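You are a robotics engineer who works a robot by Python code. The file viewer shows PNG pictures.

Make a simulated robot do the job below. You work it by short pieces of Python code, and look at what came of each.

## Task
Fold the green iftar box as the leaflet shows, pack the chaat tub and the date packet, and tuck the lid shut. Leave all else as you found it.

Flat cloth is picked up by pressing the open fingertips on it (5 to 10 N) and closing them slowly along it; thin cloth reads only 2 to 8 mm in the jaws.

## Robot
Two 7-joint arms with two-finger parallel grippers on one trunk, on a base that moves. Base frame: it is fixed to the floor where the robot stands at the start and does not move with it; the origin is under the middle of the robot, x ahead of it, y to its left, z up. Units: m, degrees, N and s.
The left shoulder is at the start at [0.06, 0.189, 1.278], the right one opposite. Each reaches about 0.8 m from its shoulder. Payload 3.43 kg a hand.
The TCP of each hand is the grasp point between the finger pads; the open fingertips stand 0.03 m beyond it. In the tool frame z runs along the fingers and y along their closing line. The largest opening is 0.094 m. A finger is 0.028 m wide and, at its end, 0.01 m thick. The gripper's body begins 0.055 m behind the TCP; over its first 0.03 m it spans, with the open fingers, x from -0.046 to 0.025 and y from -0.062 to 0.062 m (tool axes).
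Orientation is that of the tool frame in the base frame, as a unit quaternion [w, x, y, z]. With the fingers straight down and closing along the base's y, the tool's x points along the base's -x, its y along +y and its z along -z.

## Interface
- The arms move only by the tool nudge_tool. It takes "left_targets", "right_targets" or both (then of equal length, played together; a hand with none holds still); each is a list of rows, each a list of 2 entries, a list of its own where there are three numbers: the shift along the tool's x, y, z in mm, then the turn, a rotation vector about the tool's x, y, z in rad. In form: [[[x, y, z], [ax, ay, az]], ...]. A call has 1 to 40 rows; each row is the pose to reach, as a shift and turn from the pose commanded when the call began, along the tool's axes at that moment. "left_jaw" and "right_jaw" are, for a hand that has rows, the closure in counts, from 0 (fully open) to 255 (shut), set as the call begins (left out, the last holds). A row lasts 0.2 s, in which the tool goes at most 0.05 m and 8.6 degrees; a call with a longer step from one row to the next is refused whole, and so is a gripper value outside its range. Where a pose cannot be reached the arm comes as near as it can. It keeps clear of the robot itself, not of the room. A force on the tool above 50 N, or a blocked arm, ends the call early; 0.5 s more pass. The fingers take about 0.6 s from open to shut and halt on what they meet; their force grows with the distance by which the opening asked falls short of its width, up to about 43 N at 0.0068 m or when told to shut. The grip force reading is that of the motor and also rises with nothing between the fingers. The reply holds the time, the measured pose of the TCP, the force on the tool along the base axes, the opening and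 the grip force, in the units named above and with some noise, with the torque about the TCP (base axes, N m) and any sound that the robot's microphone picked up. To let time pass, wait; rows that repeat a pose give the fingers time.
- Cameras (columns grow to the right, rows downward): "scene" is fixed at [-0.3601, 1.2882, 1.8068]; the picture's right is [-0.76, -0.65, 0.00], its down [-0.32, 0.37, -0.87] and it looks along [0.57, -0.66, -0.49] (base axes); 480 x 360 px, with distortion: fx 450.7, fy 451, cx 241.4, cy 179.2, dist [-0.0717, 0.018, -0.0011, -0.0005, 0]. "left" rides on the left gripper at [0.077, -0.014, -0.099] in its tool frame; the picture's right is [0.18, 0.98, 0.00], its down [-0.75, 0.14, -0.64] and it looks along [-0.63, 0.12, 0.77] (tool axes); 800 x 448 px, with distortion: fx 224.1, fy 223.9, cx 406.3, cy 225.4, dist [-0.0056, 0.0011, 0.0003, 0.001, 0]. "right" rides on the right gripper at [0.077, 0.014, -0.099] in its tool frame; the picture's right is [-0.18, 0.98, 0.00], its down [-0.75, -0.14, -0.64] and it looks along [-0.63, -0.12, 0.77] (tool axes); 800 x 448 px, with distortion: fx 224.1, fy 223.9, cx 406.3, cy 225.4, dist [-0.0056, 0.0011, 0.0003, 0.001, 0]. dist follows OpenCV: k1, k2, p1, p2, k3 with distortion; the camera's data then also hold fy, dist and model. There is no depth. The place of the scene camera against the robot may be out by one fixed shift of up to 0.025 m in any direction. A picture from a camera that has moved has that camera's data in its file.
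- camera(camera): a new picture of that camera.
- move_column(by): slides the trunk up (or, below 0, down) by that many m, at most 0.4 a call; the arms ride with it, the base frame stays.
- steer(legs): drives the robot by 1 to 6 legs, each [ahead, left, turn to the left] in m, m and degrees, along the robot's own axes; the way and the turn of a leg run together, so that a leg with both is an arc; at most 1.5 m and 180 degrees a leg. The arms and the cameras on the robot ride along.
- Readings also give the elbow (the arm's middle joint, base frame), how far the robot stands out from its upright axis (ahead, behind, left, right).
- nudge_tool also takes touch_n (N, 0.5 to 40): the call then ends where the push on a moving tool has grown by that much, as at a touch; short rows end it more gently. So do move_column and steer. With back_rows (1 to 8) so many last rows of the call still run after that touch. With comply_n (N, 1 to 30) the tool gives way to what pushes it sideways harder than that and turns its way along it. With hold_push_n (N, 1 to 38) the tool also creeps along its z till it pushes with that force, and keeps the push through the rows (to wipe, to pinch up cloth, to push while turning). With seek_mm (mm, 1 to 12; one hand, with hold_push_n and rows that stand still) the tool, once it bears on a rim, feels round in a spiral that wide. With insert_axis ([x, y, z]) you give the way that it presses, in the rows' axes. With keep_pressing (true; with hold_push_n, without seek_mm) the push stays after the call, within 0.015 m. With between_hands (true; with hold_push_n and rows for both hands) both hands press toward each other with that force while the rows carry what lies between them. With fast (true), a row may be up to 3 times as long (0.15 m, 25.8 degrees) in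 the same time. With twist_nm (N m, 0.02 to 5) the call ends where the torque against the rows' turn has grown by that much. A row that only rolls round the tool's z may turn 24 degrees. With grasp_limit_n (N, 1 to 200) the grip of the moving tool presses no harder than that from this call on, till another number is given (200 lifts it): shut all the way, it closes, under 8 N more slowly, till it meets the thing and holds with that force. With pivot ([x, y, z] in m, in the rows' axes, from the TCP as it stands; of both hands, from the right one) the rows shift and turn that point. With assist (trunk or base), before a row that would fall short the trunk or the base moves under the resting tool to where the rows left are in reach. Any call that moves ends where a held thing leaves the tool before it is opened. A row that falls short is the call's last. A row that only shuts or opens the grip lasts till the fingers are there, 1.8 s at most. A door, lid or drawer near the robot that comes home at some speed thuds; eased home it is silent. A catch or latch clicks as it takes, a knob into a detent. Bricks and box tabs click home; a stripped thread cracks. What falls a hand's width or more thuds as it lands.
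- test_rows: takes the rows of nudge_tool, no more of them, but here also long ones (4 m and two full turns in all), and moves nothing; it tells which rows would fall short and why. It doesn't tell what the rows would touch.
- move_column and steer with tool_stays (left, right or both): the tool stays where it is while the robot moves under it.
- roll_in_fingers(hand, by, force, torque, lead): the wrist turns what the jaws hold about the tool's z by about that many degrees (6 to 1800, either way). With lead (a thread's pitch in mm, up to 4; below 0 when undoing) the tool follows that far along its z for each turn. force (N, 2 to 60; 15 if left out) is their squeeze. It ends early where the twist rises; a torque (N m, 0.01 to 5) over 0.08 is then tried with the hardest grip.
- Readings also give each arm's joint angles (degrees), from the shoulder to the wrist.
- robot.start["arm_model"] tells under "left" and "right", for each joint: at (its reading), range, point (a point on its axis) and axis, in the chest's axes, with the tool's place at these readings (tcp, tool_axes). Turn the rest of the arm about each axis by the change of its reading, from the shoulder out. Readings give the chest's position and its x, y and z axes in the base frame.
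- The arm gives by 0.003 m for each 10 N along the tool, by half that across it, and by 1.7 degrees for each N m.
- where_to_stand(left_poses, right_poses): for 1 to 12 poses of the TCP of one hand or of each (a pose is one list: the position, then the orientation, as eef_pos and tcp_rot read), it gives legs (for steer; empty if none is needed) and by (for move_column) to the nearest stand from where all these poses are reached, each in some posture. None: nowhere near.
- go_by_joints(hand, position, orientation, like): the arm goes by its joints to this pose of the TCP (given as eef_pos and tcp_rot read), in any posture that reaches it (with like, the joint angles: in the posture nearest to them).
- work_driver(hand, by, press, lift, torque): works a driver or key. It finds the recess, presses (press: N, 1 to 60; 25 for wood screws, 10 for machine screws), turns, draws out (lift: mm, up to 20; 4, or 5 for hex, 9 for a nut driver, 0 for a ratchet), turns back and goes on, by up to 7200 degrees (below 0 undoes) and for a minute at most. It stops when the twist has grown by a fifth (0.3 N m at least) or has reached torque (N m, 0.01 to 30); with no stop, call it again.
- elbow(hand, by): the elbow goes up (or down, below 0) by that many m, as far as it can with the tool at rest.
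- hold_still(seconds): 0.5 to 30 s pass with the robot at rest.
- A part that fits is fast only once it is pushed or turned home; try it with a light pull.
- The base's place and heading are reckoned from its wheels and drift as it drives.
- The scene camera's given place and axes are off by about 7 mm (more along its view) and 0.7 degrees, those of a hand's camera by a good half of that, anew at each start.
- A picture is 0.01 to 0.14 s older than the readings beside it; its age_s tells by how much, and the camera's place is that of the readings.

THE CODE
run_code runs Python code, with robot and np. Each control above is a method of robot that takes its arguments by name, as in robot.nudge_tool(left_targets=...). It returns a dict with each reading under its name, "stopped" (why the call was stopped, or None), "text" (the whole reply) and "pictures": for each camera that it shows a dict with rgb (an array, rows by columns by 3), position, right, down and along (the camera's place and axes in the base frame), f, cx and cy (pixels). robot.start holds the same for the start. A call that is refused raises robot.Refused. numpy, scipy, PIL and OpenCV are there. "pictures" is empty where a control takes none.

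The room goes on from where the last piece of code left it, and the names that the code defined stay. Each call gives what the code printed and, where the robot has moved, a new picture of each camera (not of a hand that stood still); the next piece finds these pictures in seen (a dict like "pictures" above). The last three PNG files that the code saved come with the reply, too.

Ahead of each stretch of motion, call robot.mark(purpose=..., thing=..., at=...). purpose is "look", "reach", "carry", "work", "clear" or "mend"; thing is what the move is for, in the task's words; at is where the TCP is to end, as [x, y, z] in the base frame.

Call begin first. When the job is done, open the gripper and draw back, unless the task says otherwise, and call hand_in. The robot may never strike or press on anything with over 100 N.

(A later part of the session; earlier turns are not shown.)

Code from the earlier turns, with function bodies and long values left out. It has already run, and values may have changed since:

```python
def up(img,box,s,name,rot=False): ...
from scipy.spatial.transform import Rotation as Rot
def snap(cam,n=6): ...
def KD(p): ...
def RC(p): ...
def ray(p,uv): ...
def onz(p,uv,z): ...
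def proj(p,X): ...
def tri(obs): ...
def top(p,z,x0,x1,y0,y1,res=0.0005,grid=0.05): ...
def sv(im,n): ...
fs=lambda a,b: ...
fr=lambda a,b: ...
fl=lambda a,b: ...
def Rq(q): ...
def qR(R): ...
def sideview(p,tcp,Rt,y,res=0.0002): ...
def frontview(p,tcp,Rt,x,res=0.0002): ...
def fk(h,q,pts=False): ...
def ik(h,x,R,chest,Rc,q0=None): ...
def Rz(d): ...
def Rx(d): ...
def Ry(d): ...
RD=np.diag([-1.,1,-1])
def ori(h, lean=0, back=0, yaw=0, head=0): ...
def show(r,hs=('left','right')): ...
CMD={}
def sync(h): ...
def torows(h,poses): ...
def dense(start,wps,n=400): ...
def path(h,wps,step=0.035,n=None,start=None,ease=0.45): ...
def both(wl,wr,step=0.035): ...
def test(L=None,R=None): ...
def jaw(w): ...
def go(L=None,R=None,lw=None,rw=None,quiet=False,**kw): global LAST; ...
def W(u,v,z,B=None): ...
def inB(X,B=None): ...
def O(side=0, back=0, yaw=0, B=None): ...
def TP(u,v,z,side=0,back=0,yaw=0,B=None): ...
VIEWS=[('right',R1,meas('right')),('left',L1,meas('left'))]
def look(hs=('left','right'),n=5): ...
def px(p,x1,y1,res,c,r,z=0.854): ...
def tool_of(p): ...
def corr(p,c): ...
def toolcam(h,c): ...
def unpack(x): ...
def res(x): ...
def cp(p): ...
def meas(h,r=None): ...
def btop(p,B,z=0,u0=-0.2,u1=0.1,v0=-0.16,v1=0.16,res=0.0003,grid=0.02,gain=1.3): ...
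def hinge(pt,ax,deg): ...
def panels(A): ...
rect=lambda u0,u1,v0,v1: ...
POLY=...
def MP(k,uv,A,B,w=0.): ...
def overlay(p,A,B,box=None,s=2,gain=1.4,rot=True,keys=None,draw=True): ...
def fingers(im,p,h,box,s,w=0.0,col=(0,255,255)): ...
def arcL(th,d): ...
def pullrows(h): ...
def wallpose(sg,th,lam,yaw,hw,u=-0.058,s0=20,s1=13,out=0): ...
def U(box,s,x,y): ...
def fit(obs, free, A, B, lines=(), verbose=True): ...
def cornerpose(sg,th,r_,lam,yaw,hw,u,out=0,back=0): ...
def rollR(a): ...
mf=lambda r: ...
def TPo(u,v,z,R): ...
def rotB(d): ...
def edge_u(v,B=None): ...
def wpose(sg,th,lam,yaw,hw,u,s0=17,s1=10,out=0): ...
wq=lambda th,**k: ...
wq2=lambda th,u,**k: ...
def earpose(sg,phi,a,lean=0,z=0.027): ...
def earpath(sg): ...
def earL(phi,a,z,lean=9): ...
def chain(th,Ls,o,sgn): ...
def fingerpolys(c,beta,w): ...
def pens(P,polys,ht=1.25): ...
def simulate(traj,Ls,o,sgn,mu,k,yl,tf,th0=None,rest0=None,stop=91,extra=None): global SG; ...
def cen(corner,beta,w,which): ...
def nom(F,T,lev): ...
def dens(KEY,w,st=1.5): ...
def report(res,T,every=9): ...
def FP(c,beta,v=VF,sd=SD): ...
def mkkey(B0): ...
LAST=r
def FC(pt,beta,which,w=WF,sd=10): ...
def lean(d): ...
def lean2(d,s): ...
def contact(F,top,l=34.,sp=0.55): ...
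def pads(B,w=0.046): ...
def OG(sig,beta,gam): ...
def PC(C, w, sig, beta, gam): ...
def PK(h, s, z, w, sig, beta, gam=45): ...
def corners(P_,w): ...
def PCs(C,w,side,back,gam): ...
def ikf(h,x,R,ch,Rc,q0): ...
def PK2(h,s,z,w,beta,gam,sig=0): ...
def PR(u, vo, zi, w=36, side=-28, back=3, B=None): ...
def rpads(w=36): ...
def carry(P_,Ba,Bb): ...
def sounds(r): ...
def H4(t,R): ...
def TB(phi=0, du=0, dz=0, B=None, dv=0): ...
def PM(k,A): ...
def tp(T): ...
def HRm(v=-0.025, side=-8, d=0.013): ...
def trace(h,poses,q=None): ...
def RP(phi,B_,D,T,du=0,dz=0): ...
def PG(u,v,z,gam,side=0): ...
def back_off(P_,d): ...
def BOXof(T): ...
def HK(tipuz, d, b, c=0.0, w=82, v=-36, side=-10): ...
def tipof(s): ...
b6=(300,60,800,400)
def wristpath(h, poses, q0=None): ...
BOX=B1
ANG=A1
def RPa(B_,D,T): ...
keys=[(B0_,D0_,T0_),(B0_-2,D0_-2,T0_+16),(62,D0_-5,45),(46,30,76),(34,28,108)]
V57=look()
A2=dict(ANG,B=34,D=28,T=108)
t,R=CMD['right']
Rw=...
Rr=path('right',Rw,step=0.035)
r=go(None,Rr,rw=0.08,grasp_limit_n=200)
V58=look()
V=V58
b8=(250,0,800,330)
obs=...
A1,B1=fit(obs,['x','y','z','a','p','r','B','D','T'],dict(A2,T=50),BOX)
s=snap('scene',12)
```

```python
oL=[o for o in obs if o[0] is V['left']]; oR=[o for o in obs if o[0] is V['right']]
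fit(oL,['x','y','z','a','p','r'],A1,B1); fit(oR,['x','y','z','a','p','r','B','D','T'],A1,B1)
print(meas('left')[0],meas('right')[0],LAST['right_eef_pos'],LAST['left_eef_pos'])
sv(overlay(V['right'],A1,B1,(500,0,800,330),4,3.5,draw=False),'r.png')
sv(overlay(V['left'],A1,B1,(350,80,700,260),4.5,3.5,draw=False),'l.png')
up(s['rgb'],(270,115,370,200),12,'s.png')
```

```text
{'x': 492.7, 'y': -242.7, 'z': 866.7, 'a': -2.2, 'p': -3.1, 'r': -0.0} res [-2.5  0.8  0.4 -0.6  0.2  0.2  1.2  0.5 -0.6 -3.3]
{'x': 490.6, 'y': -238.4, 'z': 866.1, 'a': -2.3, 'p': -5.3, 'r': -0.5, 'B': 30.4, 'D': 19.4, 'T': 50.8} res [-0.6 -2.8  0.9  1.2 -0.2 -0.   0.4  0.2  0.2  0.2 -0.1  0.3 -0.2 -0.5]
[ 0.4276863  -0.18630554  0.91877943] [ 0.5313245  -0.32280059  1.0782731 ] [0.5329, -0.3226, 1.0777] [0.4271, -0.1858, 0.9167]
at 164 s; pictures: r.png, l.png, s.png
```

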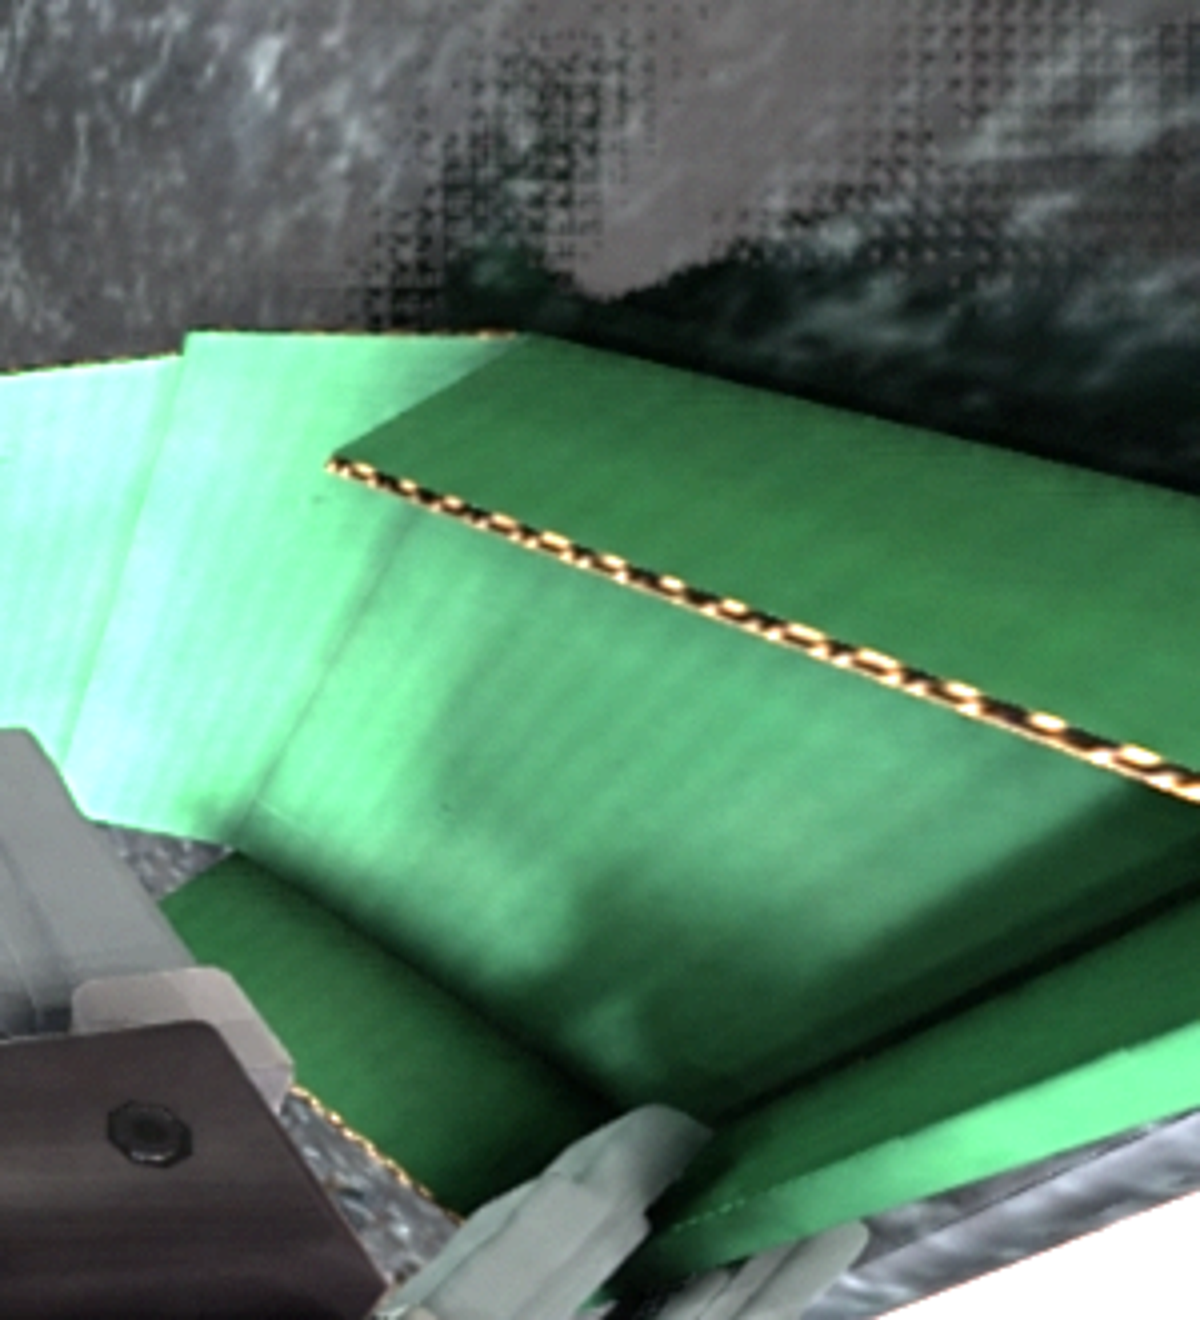

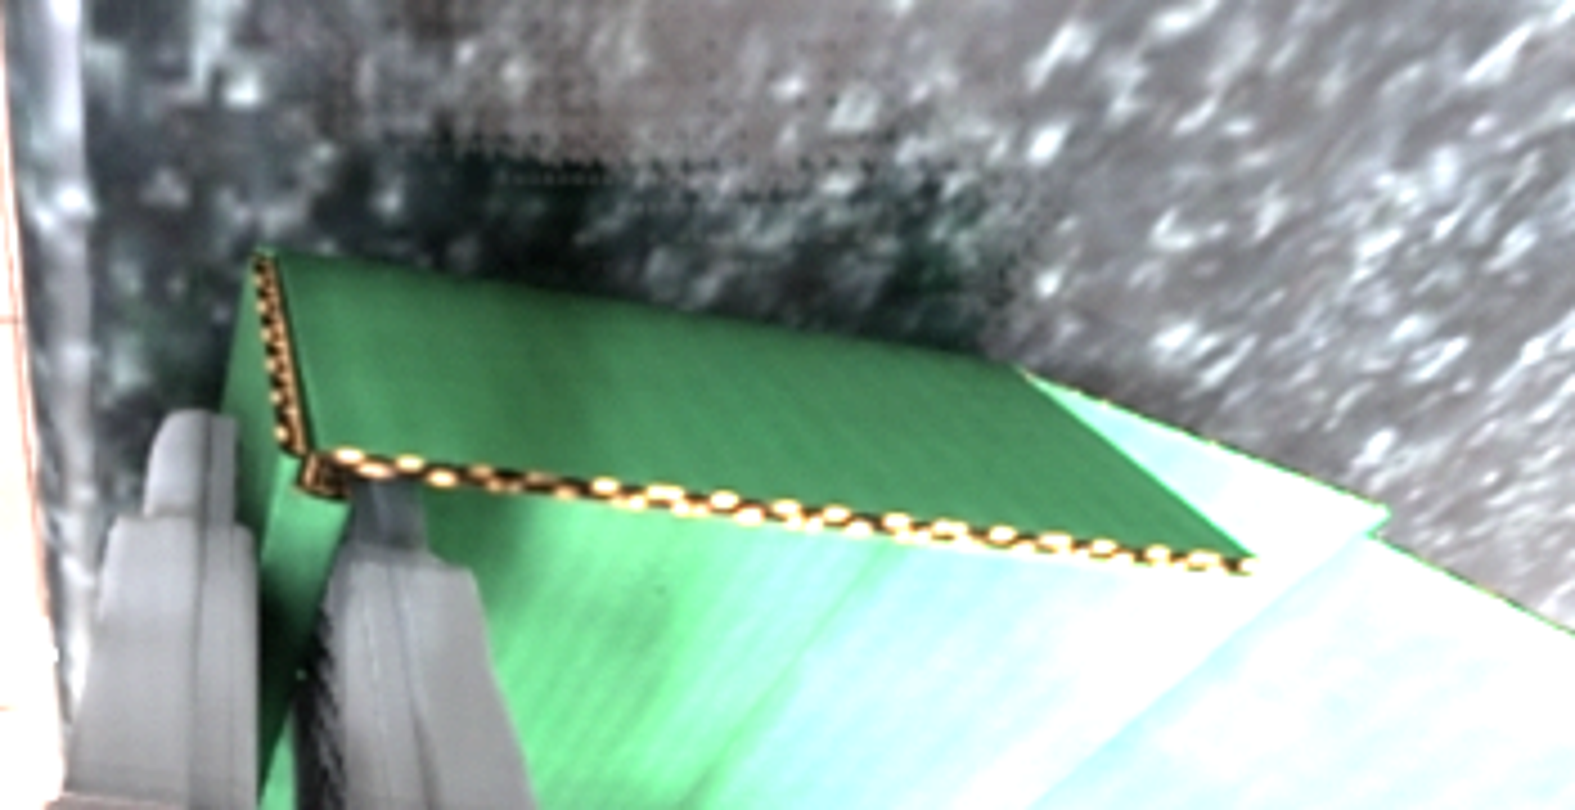

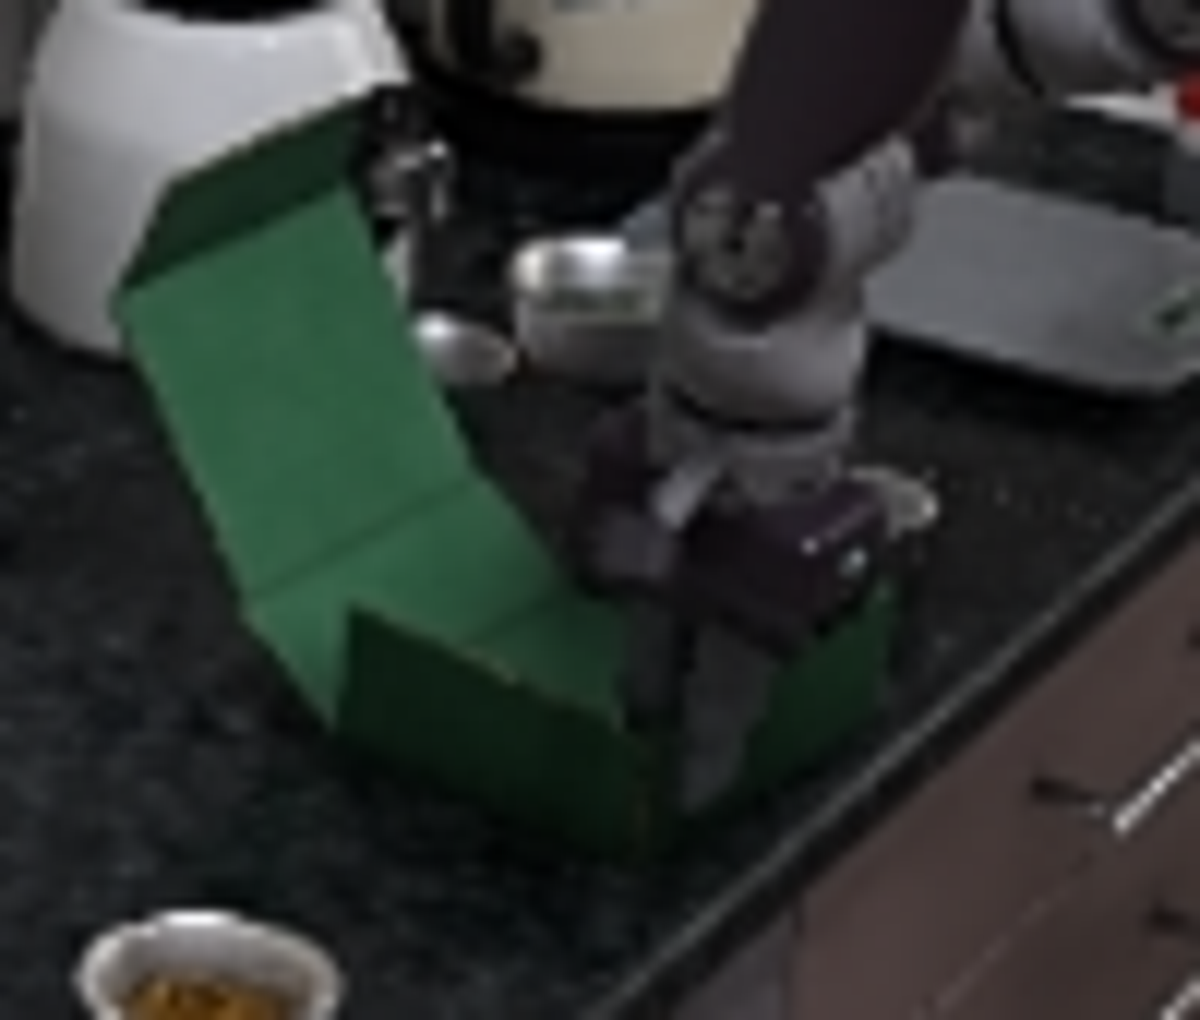

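```python
h,p,m=VIEWS[1]
pl=dict(robot.start['pictures']['left']); pl['hand']='left'
sv(overlay(p,ANG,BOX,(150,40,650,300),3.2,1.5,draw=False),'a.png')
sv(overlay(pl,ANG,BOX,(150,40,650,300),3.2,1.5,draw=False),'b.png')
print(p['position'],pl['position'])
```

```text
[0.1654 0.2604 1.2182] [0.1493 0.4917 1.2187]
at 164 s; pictures: a.png, b.png
```

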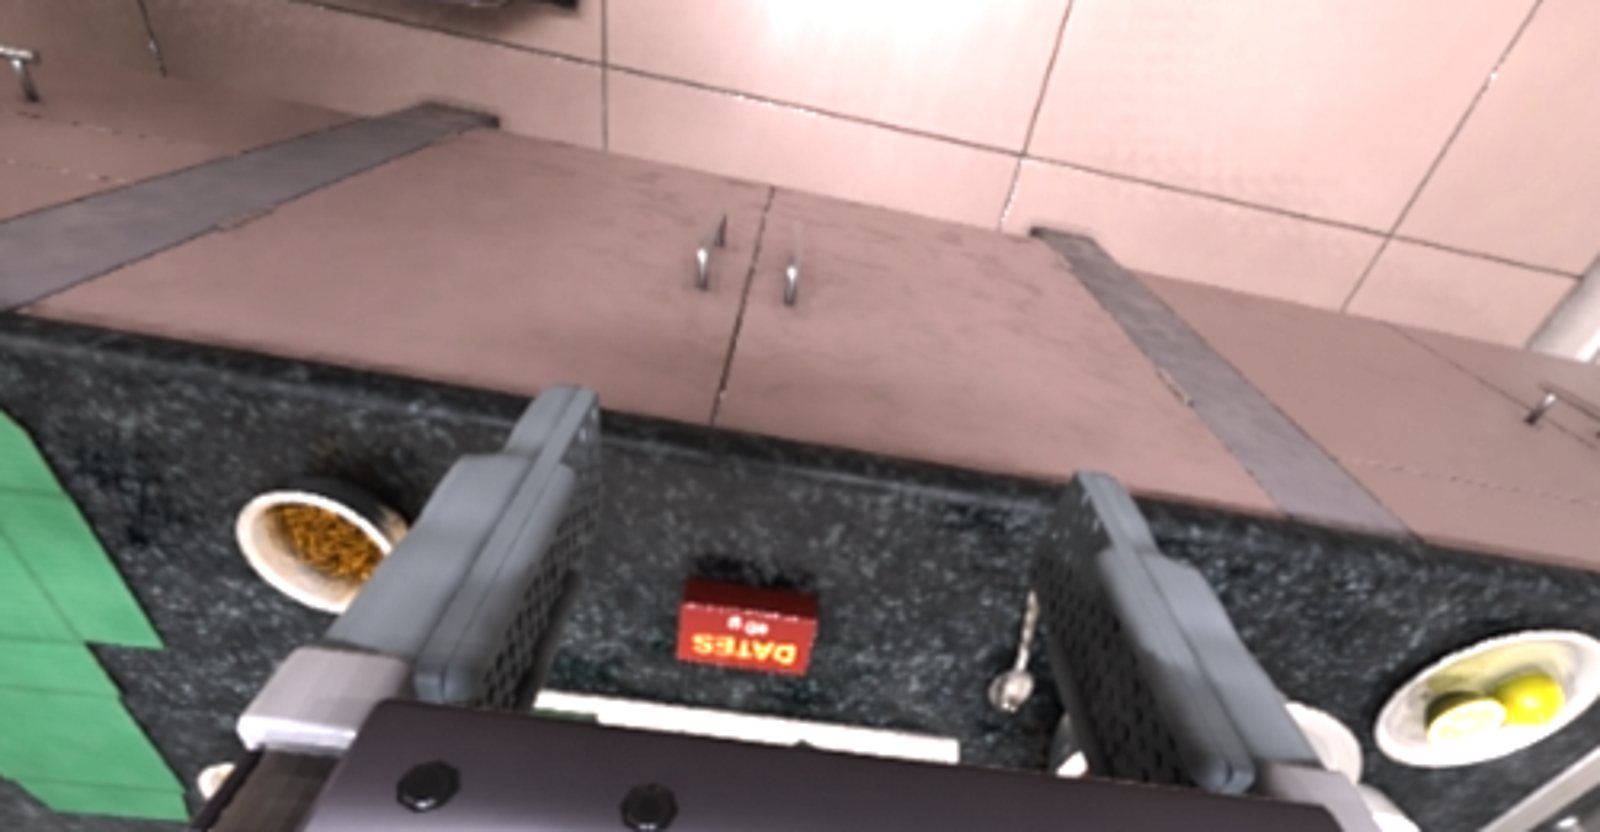

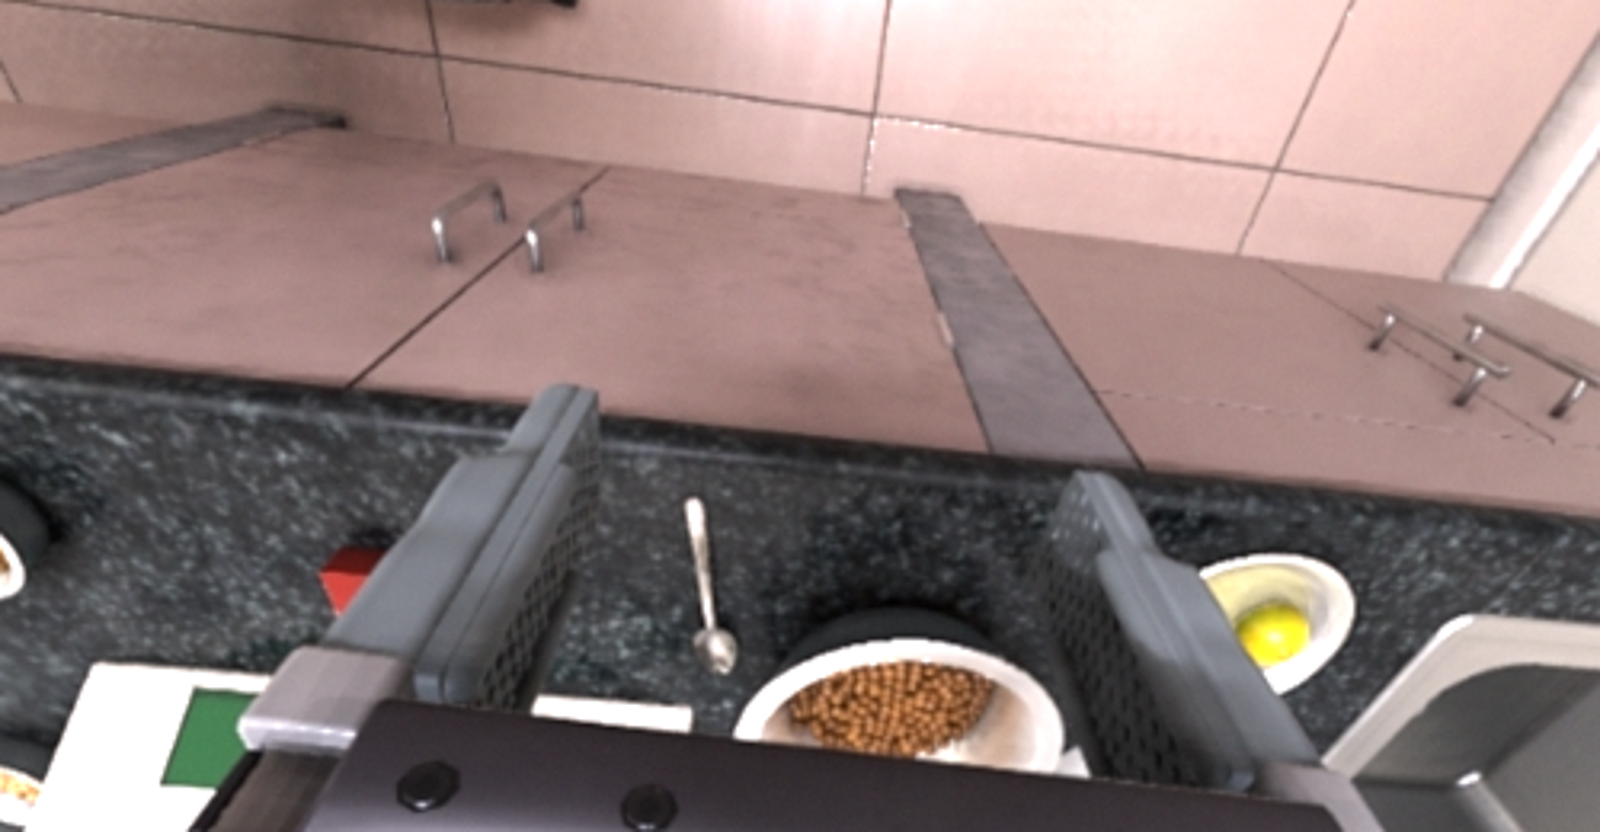

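```python
bx=(150,40,650,300); q=cp(p); ZT=0.8625
bot=onz(q,[U(bx,3.2,690,579),U(bx,3.2,816,592)],ZT); print('bottom',bot.round(3))
for hh in (0.025,0.03,0.035):
    print(hh,onz(q,[U(bx,3.2,679,602),U(bx,3.2,818,617),U(bx,3.2,808,675),U(bx,3.2,677,660)],ZT+hh).round(3).tolist())
print('leaflet bottom',onz(q,[U(bx,3.2,958,738)],ZT).round(3),onz(cp(pl),[U(bx,3.2,692,707),U(bx,3.2,92,663)],ZT).round(3))
bs=(110,180,290,300)
print('scene leaflet corners',onz(s,[U(bs,8,1200,103)],ZT).round(3))
print('scene dates top',onz(s,[U(bs,8,968,385),U(bs,8,1085,296),U(bs,8,1170,335),U(bs,8,1060,424)],ZT+0.03).round(3).tolist())
for hh in (0.04,0.045): print('tub',onz(s,[U(bs,8,280,442),U(bs,8,207,447),U(bs,8,353,437)],ZT+hh).round(3).tolist())
for hh in (0.07,0.08,0.09):
    print('bowl',hh,onz(s,[U(bs,8,207,610),U(bs,8,757,580),U(bs,8,490,428),U(bs,8,480,765)],ZT+hh).round(3).tolist(),onz(cp(pl),[U(bx,3.2,735,735),U(bx,3.2,900,640),U(bx,3.2,1063,745)],ZT+hh).round(3).tolist())
print('leaflet top',ray(s,[(152,164)]),s['position'])
Rh=Rz(3.2); chv=np.array([0.013,0.287,1.297])
BH=dict(BOX,a=3.2)
for b in (8,14,20):
    R=O(0,b,0,BH); print(b,ikf('left',np.array([0.68,0.57,0.895]),R,chv,Rh,np.array([10,60,20,50,0,40,0.])))
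print(ikf('right',np.array([0.49,0.295,0.9]),O(0,5,0,BH),chv,Rh,np.array([-10,60,20,80,0,30,0.])))
```

```text
bottom [[0.466 0.245 0.862]
 [0.457 0.325 0.862]]
0.025 [[0.464, 0.241, 0.888], [0.456, 0.327, 0.888], [0.508, 0.332, 0.888], [0.515, 0.246, 0.888]]
0.03 [[0.46, 0.242, 0.893], [0.451, 0.325, 0.893], [0.503, 0.331, 0.893], [0.51, 0.246, 0.893]]
0.035 [[0.455, 0.242, 0.898], [0.447, 0.324, 0.898], [0.498, 0.33, 0.898], [0.504, 0.246, 0.898]]
leaflet bottom [[0.575 0.468 0.862]] [[0.574 0.468 0.862]
 [0.602 0.043 0.862]]
scene leaflet corners [[0.615 0.04  0.862]]
scene dates top [[0.511, 0.333, 0.893], [0.517, 0.247, 0.893], [0.468, 0.246, 0.893], [0.462, 0.329, 0.893]]
tub [[0.694, 0.565, 0.903], [0.714, 0.588, 0.903], [0.673, 0.543, 0.903]]
tub [[0.688, 0.569, 0.908], [0.708, 0.592, 0.908], [0.667, 0.547, 0.908]]
bowl 0.07 [[0.594, 0.677, 0.933], [0.448, 0.525, 0.933], [0.601, 0.526, 0.933], [0.448, 0.667, 0.933]] [[0.513, 0.5, 0.933], [0.414, 0.582, 0.933], [0.486, 0.707, 0.933]]
bowl 0.08 [[0.583, 0.684, 0.942], [0.439, 0.534, 0.942], [0.59, 0.535, 0.942], [0.439, 0.674, 0.942]] [[0.5, 0.5, 0.942], [0.404, 0.579, 0.942], [0.474, 0.7, 0.942]]
bowl 0.09 [[0.572, 0.691, 0.952], [0.429, 0.543, 0.952], [0.579, 0.544, 0.952], [0.43, 0.681, 0.953]] [[0.487, 0.5, 0.952], [0.395, 0.576, 0.952], [0.462, 0.692, 0.952]]
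leaflet top [[ 0.71655078 -0.53423979 -0.44848949]] [-0.3602  1.2881  1.8068]
8 (array([  5.56079564, 109.00493324, -12.32640313,  19.65137885,
         1.01953467,  52.7873285 ,  -6.07480439]), np.float64(30.607976236105813))
14 (array([  5.76296791, 109.79095082, -12.31977599,  19.6512574 ,
         1.9350211 ,  47.61781953,  -6.85009277]), np.float64(15.01129987537327))
20 (array([  5.98328948, 110.03130161, -11.44074204,  19.82970172,
         3.15722197,  41.76016547,  -7.96208651]), np.float64(0.215915468652775))
(array([-23.23470686,  64.28984354,  21.62527744,  72.63252059,
        -6.9124938 ,  17.03688262,  29.77085518]), np.float64(0.002999511082587532))
at 164 s; pictures: none, as the robot has not moved
```

```python
ch=np.array(LAST['chest position']); Rc=np.array(LAST['chest axes']).T
def crossing(h,poses,q0=None):
    w=np.array(wristpath(h,poses,q0)); i=np.where(np.diff(np.sign(w[:,0]))!=0)[0]
    if len(i)==0: return None,w[-1]
    i=i[0]; f=w[i,0]/(w[i,0]-w[i+1,0]); return round(float(w[i,1]+f*(w[i+1,1]-w[i,1])),2),w[-1]
sync('right')
Pend=(np.array([0.41,-0.335,1.04]),O(-3,0,2.5,BH))
for sd in (-14,-11,-8,-5):
    Rw=[(np.array([0.46,-0.335,1.06]),O(sd,32,45,BH)),(np.array([0.425,-0.335,1.045]),O(sd*0.6,12,15,BH)),Pend]
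    Rr=path('right',Rw,step=0.042); print(sd,len(Rr),crossing('right',Rr))
chv=np.array([0.066,0.33,1.297])
for b in (8,12,16):
    R=O(0,b,0,BH); print(b,ikf('left',np.array([0.683,0.568,0.912]),R,chv,Rh,np.array([10,60,0,50,0,40,0.])))
print(ikf('left',np.array([0.56,0.565,1.06]),O(0,12,0,BH),chv,Rh,np.array([10,40,0,90,0,30,0.])))
```

```text
-14 20 (8.92, array([37.1,  2.4]))
-11 20 (5.44, array([37.1,  2.4]))
-8 20 (1.97, array([37.1,  2.4]))
-5 19 (-1.4, array([37.1,  2.4]))
8 (array([ 1.672386  , 87.33640925,  3.35120121, 41.00822007,  0.46212651,
       40.35924424, -2.00389399]), np.float64(0.00195708790493514))
12 (array([ 1.71670718, 82.50404421,  7.41789807, 46.4741218 ,  0.80620218,
       31.66269299, -2.3568295 ]), np.float64(0.0006704703698923466))
16 (array([ 1.76258124, 78.82395211, 10.84686998, 50.68437605,  1.37176932,
       23.70915306, -2.9374567 ]), np.float64(0.0006445938479105561))
(array([  2.81198435,  42.0856682 ,   9.81005687, 101.40208827,
         2.55260704,  14.78283103,  -5.21185241]), np.float64(0.0011184450844846131))
at 164 s; pictures: none, as the robot has not moved
```

```python
def steps(h,poses):
    P_=[CMD[h]]+list(poses)
    return max(np.linalg.norm(a[0]-b[0]) for a,b in zip(P_,P_[1:])).round(3),max(np.degrees(Rot.from_matrix(a[1].T@b[1]).magnitude()) for a,b in zip(P_,P_[1:])).round(1)
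sd=-6.3
Rw=[(np.array([0.46,-0.345,1.065]),O(sd,32,45,BH)),(np.array([0.425,-0.345,1.05]),O(sd*0.6,12,15,BH)),(np.array([0.41,-0.345,1.045]),O(-3,0,2.5,BH))]
t,R=meas('left'); CMD['left']=(t-np.array([0,0,0.003]),R)
Rr=path('right',Rw,n=16,ease=0.2); print(steps('right',Rr),crossing('right',Rr))
Lw=[(t+np.array([0,0,0.04]),R),(t+np.array([0.0,0.02,0.075]),O(8,9,-85)),(np.array([0.43,-0.10,1.03]),O(12,14,-70)),(np.array([0.44,-0.05,1.05]),O(12,20,-60))]
Lr=[CMD['left']]+path('left',Lw,n=15,ease=0.3); print(steps('left',Lr),wristpath('left',Lr)[::2]); test(Lr,Rr)
```

```text
(np.float64(0.01), np.float64(7.8)) (0.86, array([37.5,  2.4]))
(np.float64(0.017), np.float64(3.1)) [(6.8, 1.7), (8.2, 1.7), (9.2, 3.0), (8.2, 6.2), (6.3, 8.6), (4.8, 11.1), (2.8, 12.8), (1.3, 14.1)]
every row is in reach
at 164 s; pictures: scene
```

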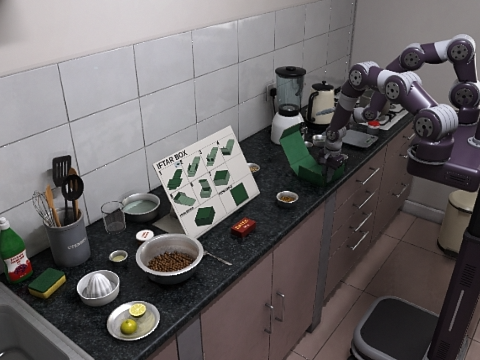

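```python
from PIL import Image
ps=snap('scene',8); V=look()
Image.fromarray(ps['rgb']).resize((1440,1080),Image.LANCZOS).save('/tmp/s.png')
Image.fromarray(V['left']['rgb']).resize((1600,896),Image.LANCZOS).save('/tmp/l.png')
Image.fromarray(V['right']['rgb']).resize((1600,896),Image.LANCZOS).save('/tmp/r.png')
for a in Lr: print(a[0].round(3), np.degrees(Rot.from_matrix(a[1]@RD.T).as_rotvec()).round(0))
for a in Rr: print(a[0].round(3), np.degrees(Rot.from_matrix(a[1]@RD.T).as_rotvec()).round(0))
```

```text
[ 0.428 -0.186  0.916] [  3. -10. -92.]
[ 0.428 -0.186  0.928] [  3. -10. -92.]
[ 0.428 -0.186  0.941] [  3. -10. -92.]
[ 0.428 -0.186  0.956] [  3. -10. -92.]
[ 0.428 -0.183  0.971] [  2. -11. -91.]
[ 0.428 -0.174  0.985] [  1. -12. -88.]
[ 0.428 -0.163  0.997] [ -0. -14. -86.]
[ 0.428 -0.151  1.006] [ -1. -15. -83.]
[ 0.428 -0.138  1.013] [ -1. -16. -80.]
[ 0.429 -0.124  1.02 ] [ -1. -17. -77.]
[ 0.429 -0.11   1.026] [ -2. -19. -74.]
[ 0.43  -0.096  1.032] [ -2. -20. -72.]
[ 0.432 -0.084  1.037] [ -2. -21. -69.]
[ 0.435 -0.071  1.042] [ -1. -22. -67.]
[ 0.437 -0.06   1.046] [ -1. -23. -65.]
[ 0.44 -0.05  1.05] [ -1. -24. -63.]
[ 0.523 -0.326  1.077] [-40. -57.  81.]
[ 0.514 -0.33   1.076] [-35. -54.  77.]
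[ 0.505 -0.334  1.075] [-31. -51.  73.]
[ 0.496 -0.337  1.074] [-26. -48.  69.]
[ 0.487 -0.34   1.072] [-21. -44.  64.]
[ 0.478 -0.343  1.07 ] [-16. -41.  59.]
[ 0.47  -0.344  1.068] [-11. -37.  54.]
[ 0.461 -0.345  1.065] [ -7. -34.  49.]
[ 0.453 -0.345  1.063] [ -4. -29.  43.]
[ 0.446 -0.345  1.06 ] [ -3. -25.  37.]
[ 0.439 -0.345  1.056] [ -1. -21.  31.]
[ 0.432 -0.345  1.053] [  1. -17.  25.]
[ 0.426 -0.345  1.05 ] [  2. -13.  19.]
[ 0.42  -0.345  1.048] [ 3. -8. 15.]
[ 0.415 -0.345  1.046] [ 3. -4. 10.]
[ 0.41  -0.345  1.045] [3. 0. 6.]
at 164 s; pictures: s.png, l.png, r.png
```

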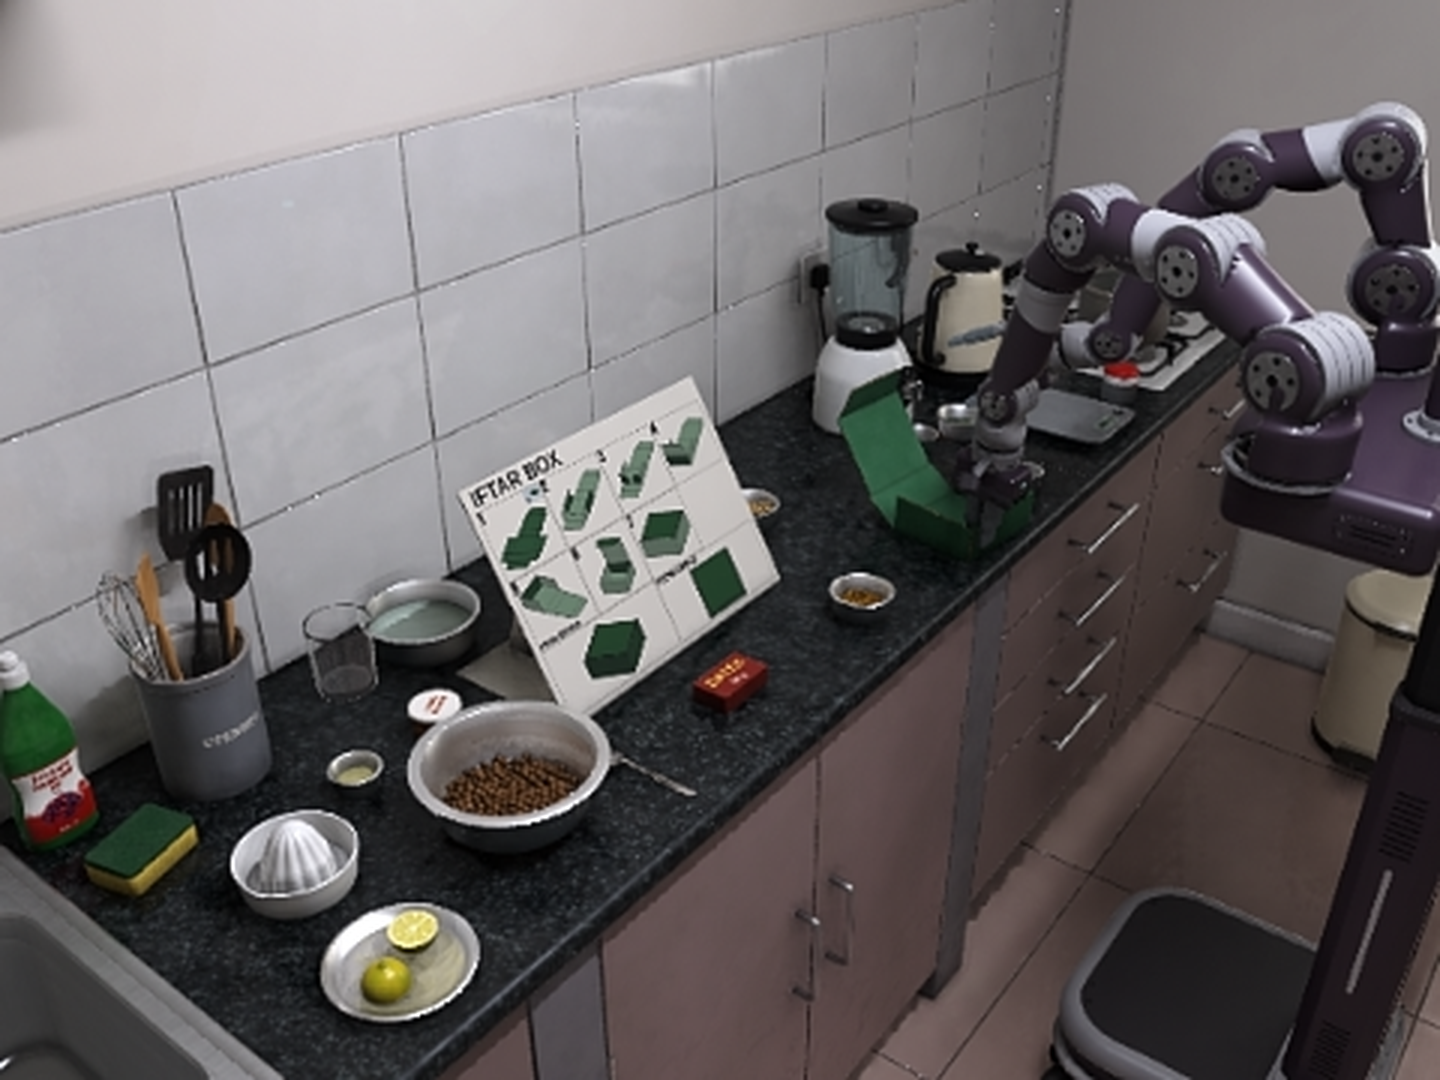

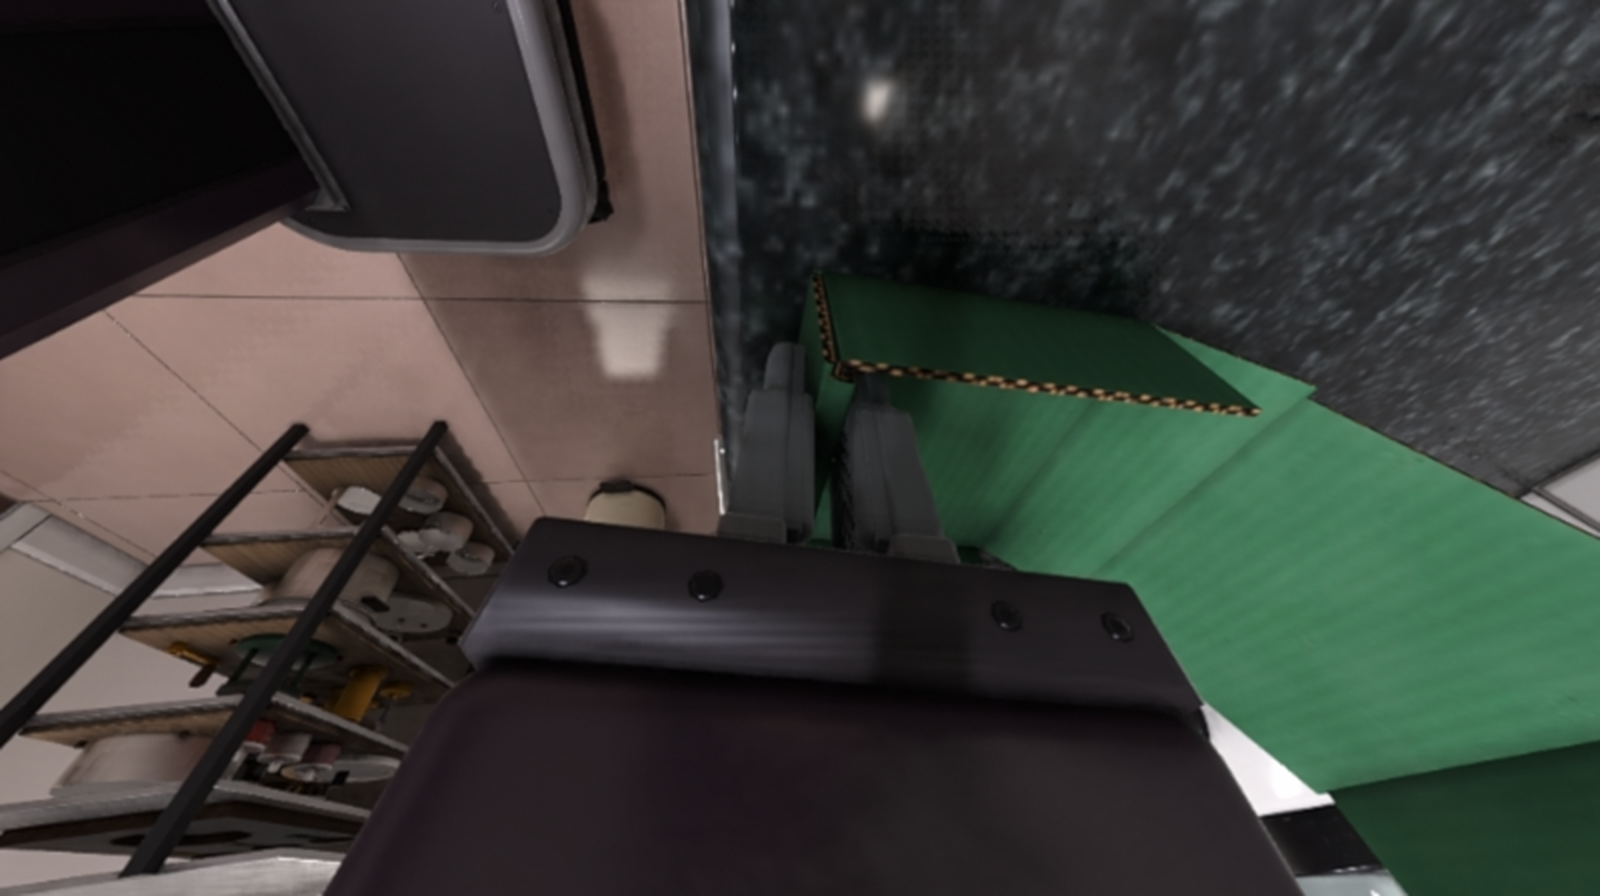

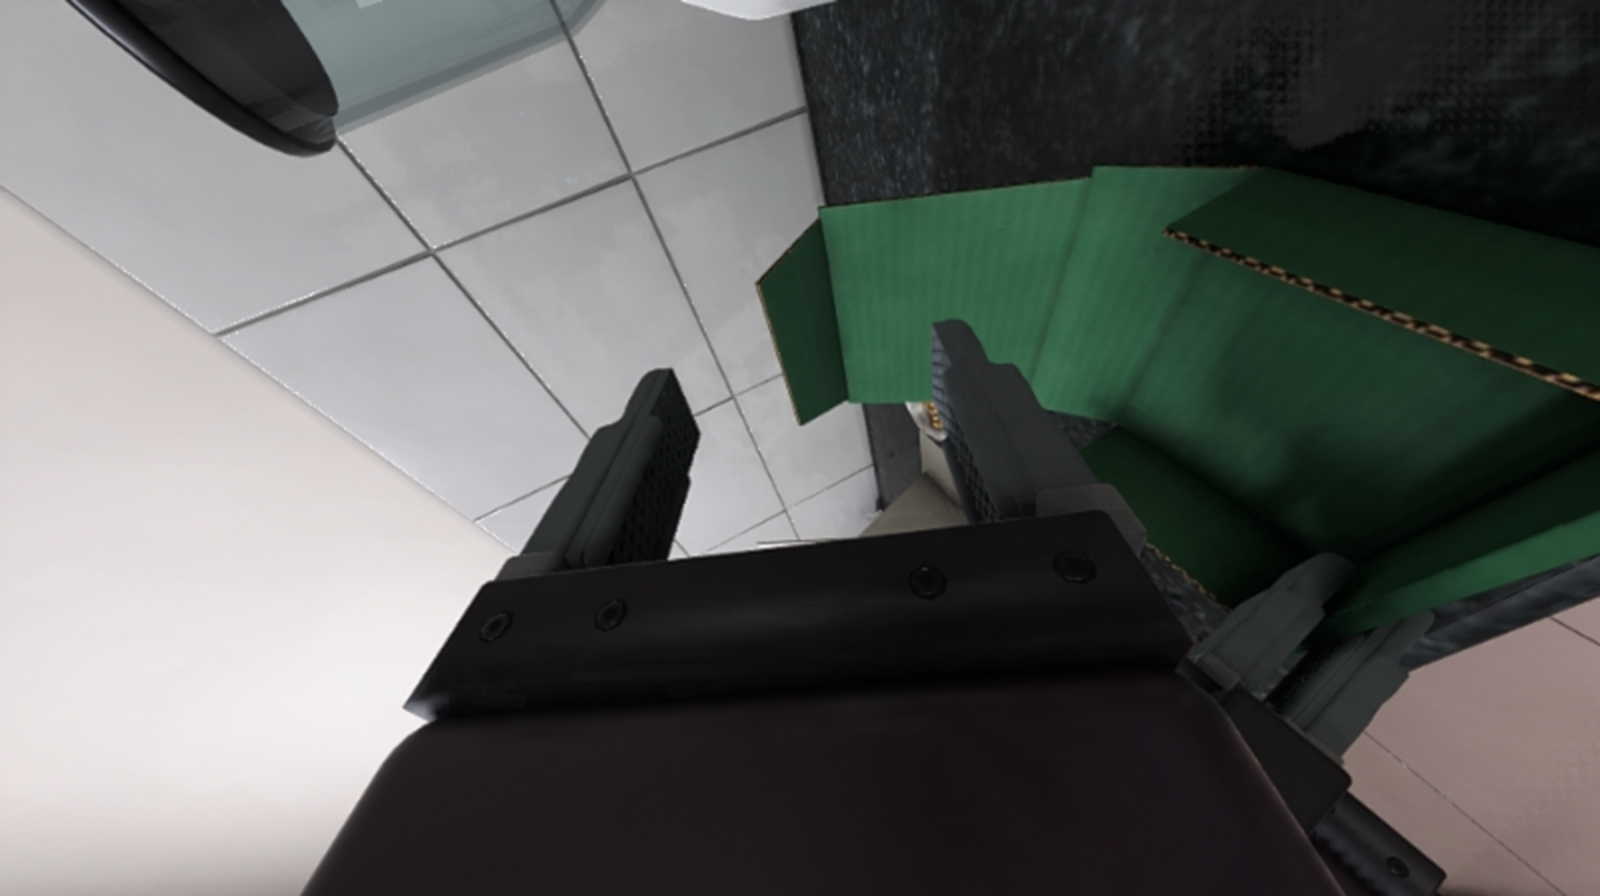

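```python
ch=np.array(LAST['chest position']); Rc=np.array(LAST['chest axes']).T
print(wristpath('right',Rr), crossing('right',Rr))
best=None
for d in [-1.5,-1,-0.5,0.5,0.8,1,1.5]:
    wts=np.sin(np.linspace(0,np.pi,len(Rr)+1))[1:]
    R2=[(p,Rz(3.2)@Rx(-d*w_)@Rz(-3.2)@R) for (p,R),w_ in zip(Rr,wts)]
    print(d,crossing('right',R2),steps('right',R2))
```

```text
[(-42.5, -2.2), (-38.0, -3.4), (-33.0, -4.0), (-27.6, -4.1), (-21.8, -3.5), (-15.9, -2.4), (-10.0, -0.7), (-4.3, 1.5), (1.1, 0.7), (6.4, -0.0), (11.6, -0.1), (16.6, 0.4), (21.3, 1.3), (27.0, 1.4), (32.5, 1.8), (37.5, 2.4)] (0.86, array([37.5,  2.4]))
-1.5 (2.51, array([37.5,  2.4])) (np.float64(0.01), np.float64(7.8))
-1 (1.92, array([37.5,  2.4])) (np.float64(0.01), np.float64(7.8))
-0.5 (1.37, array([37.5,  2.4])) (np.float64(0.01), np.float64(7.8))
0.5 (0.28, array([37.5,  2.4])) (np.float64(0.01), np.float64(7.7))
0.8 (-0.01, array([37.5,  2.4])) (np.float64(0.01), np.float64(7.7))
1 (-0.2, array([37.5,  2.4])) (np.float64(0.01), np.float64(7.7))
1.5 (-0.79, array([37.5,  2.4])) (np.float64(0.01), np.float64(7.7))
at 164 s; pictures: none, as the robot has not moved
```

```python
wts=np.sin(np.linspace(0,np.pi,len(Rr)+1))[1:]
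R2=[(p,Rz(3.2)@Rx(-0.8*w_)@Rz(-3.2)@R) for (p,R),w_ in zip(Rr,wts)]
L2=[Lr[0]]+Lr; R2=R2+[R2[-1]]
print(steps('left',L2),steps('right',R2))
robot.mark(purpose='clear',thing='green iftar box',at=[0.44,-0.05,1.05])
r=go(L2,R2,lw=0.04,rw=0.094,grasp_limit_n=200)
print(LAST['left_joint angles'],LAST['right_joint angles'])
```

```text
(np.float64(0.017), np.float64(3.1)) (np.float64(0.01), np.float64(7.7))
t 169.3 stopped: None
left [0.4376, -0.0486, 1.048] F [-1.3, 0.1, -0.3] T [-0.01, -0.03, 0.01] w 0.0401 g 0.0 q [4.3, 27.8, 36.3, 93.0, -108.0, -15.4, 39.7]
right [0.4111, -0.3413, 1.0403] F [0.6, 0.6, 0.0] T [-0.04, -0.04, 0.0] w 0.0941 g 0.0 q [-8.6, 17.1, 60.4, 67.4, 4.3, 34.7, 2.6]
  err mm [-0.7 -0.5 -0.4] deg [ 0.2 -0.   0.2]
  err mm [ 1.7  4.2 -4.7] deg [-0.5 -0.1 -0. ]
  >> left joints allow a turn about the tool's z of: [190.0, -150.0]
  >> right joints allow a turn about the tool's z of: [170.0, -170.0]
[4.3, 27.8, 36.3, 93.0, -108.0, -15.4, 39.7] [-8.6, 17.1, 60.4, 67.4, 4.3, 34.7, 2.6]
at 169 s; pictures: scene, right, left
```

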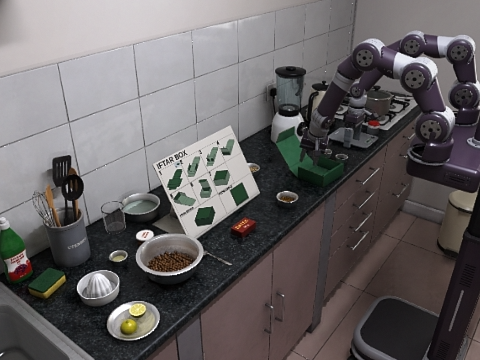

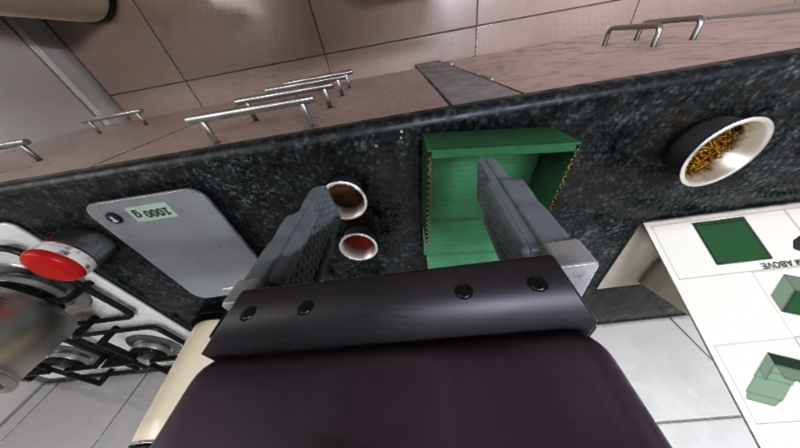

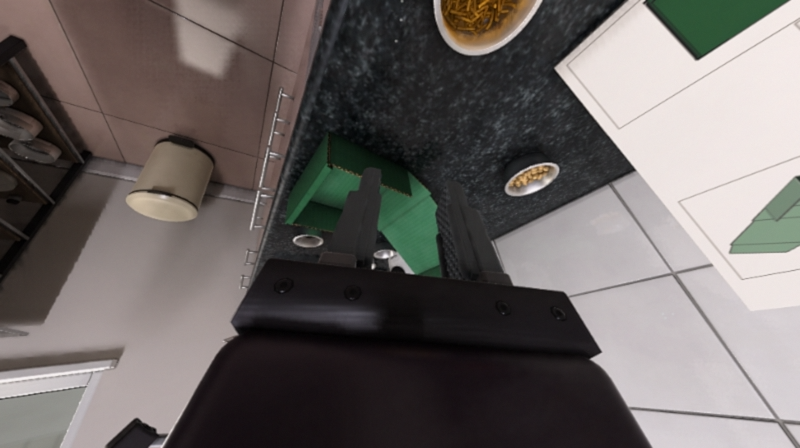

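```python
V=look(); ps=snap('scene',8)
```

```text
at 169 s; pictures: none, as the robot has not moved
```

```python
ANG.update(B=35,D=16,T=53)
bR=(400,100,620,290); bL=(260,110,460,290)
sv(overlay(V['right'],ANG,BOX,bR,5,1.8),'/tmp/r.png'); sv(overlay(V['left'],ANG,BOX,bL,5,2.2),'/tmp/l.png')
print(POLY)
```

```text
{'base': [[(-66, -76.5), (67.5, -76.5), (67.5, 76.5), (-66, 76.5)], [(-61.2, 23.8), (-57.3, 23.8), (-57.3, 60.2), (-61.2, 60.2)], [(-61.2, -60.2), (-57.3, -60.2), (-57.3, -23.8), (-61.2, -23.8)]], 'L': [[(-63, 76.5), (64.3, 76.5), (64.3, 132), (-63, 132)]], 'R': [[(-63, -76.5), (64.3, -76.5), (64.3, -132), (-63, -132)]], 'eL': [[(-63, 80), (-122.7, 80), (-122.7, 120), (-102, 130.3), (-63, 130.3)]], 'eR': [[(-63, -80), (-122.7, -80), (-122.7, -120), (-102, -130.3), (-63, -130.3)]], 'F': [[(-120.5, -77.7), (-66, -77.7), (-66, 77.7), (-120.5, 77.7)]], 'S': [[(-127.5, -73.7), (-120.5, -73.7), (-120.5, 73.7), (-127.5, 73.7)]], 'I': [[(-127.5, 73.7), (-180.3, 71), (-180.3, 59), (-183.3, 57), (-183.3, 27), (-180.3, 25), (-180.3, -25), (-183.3, -27), (-183.3, -57), (-180.3, -59), (-180.3, -71), (-127.5, -73.7)]], 'B': [[(67.5, -76.7), (122.5, -76.7), (122.5, 76.7), (67.5, 76.7)]], 'D': [[(122.5, -72.5), (246, -72.5), (246, 72.5), (122.5, 72.5)]], 'T': [[(246, 68), (293, 58), (293, -58), (246, -68)]]}
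at 169 s; pictures: r.png, l.png
```

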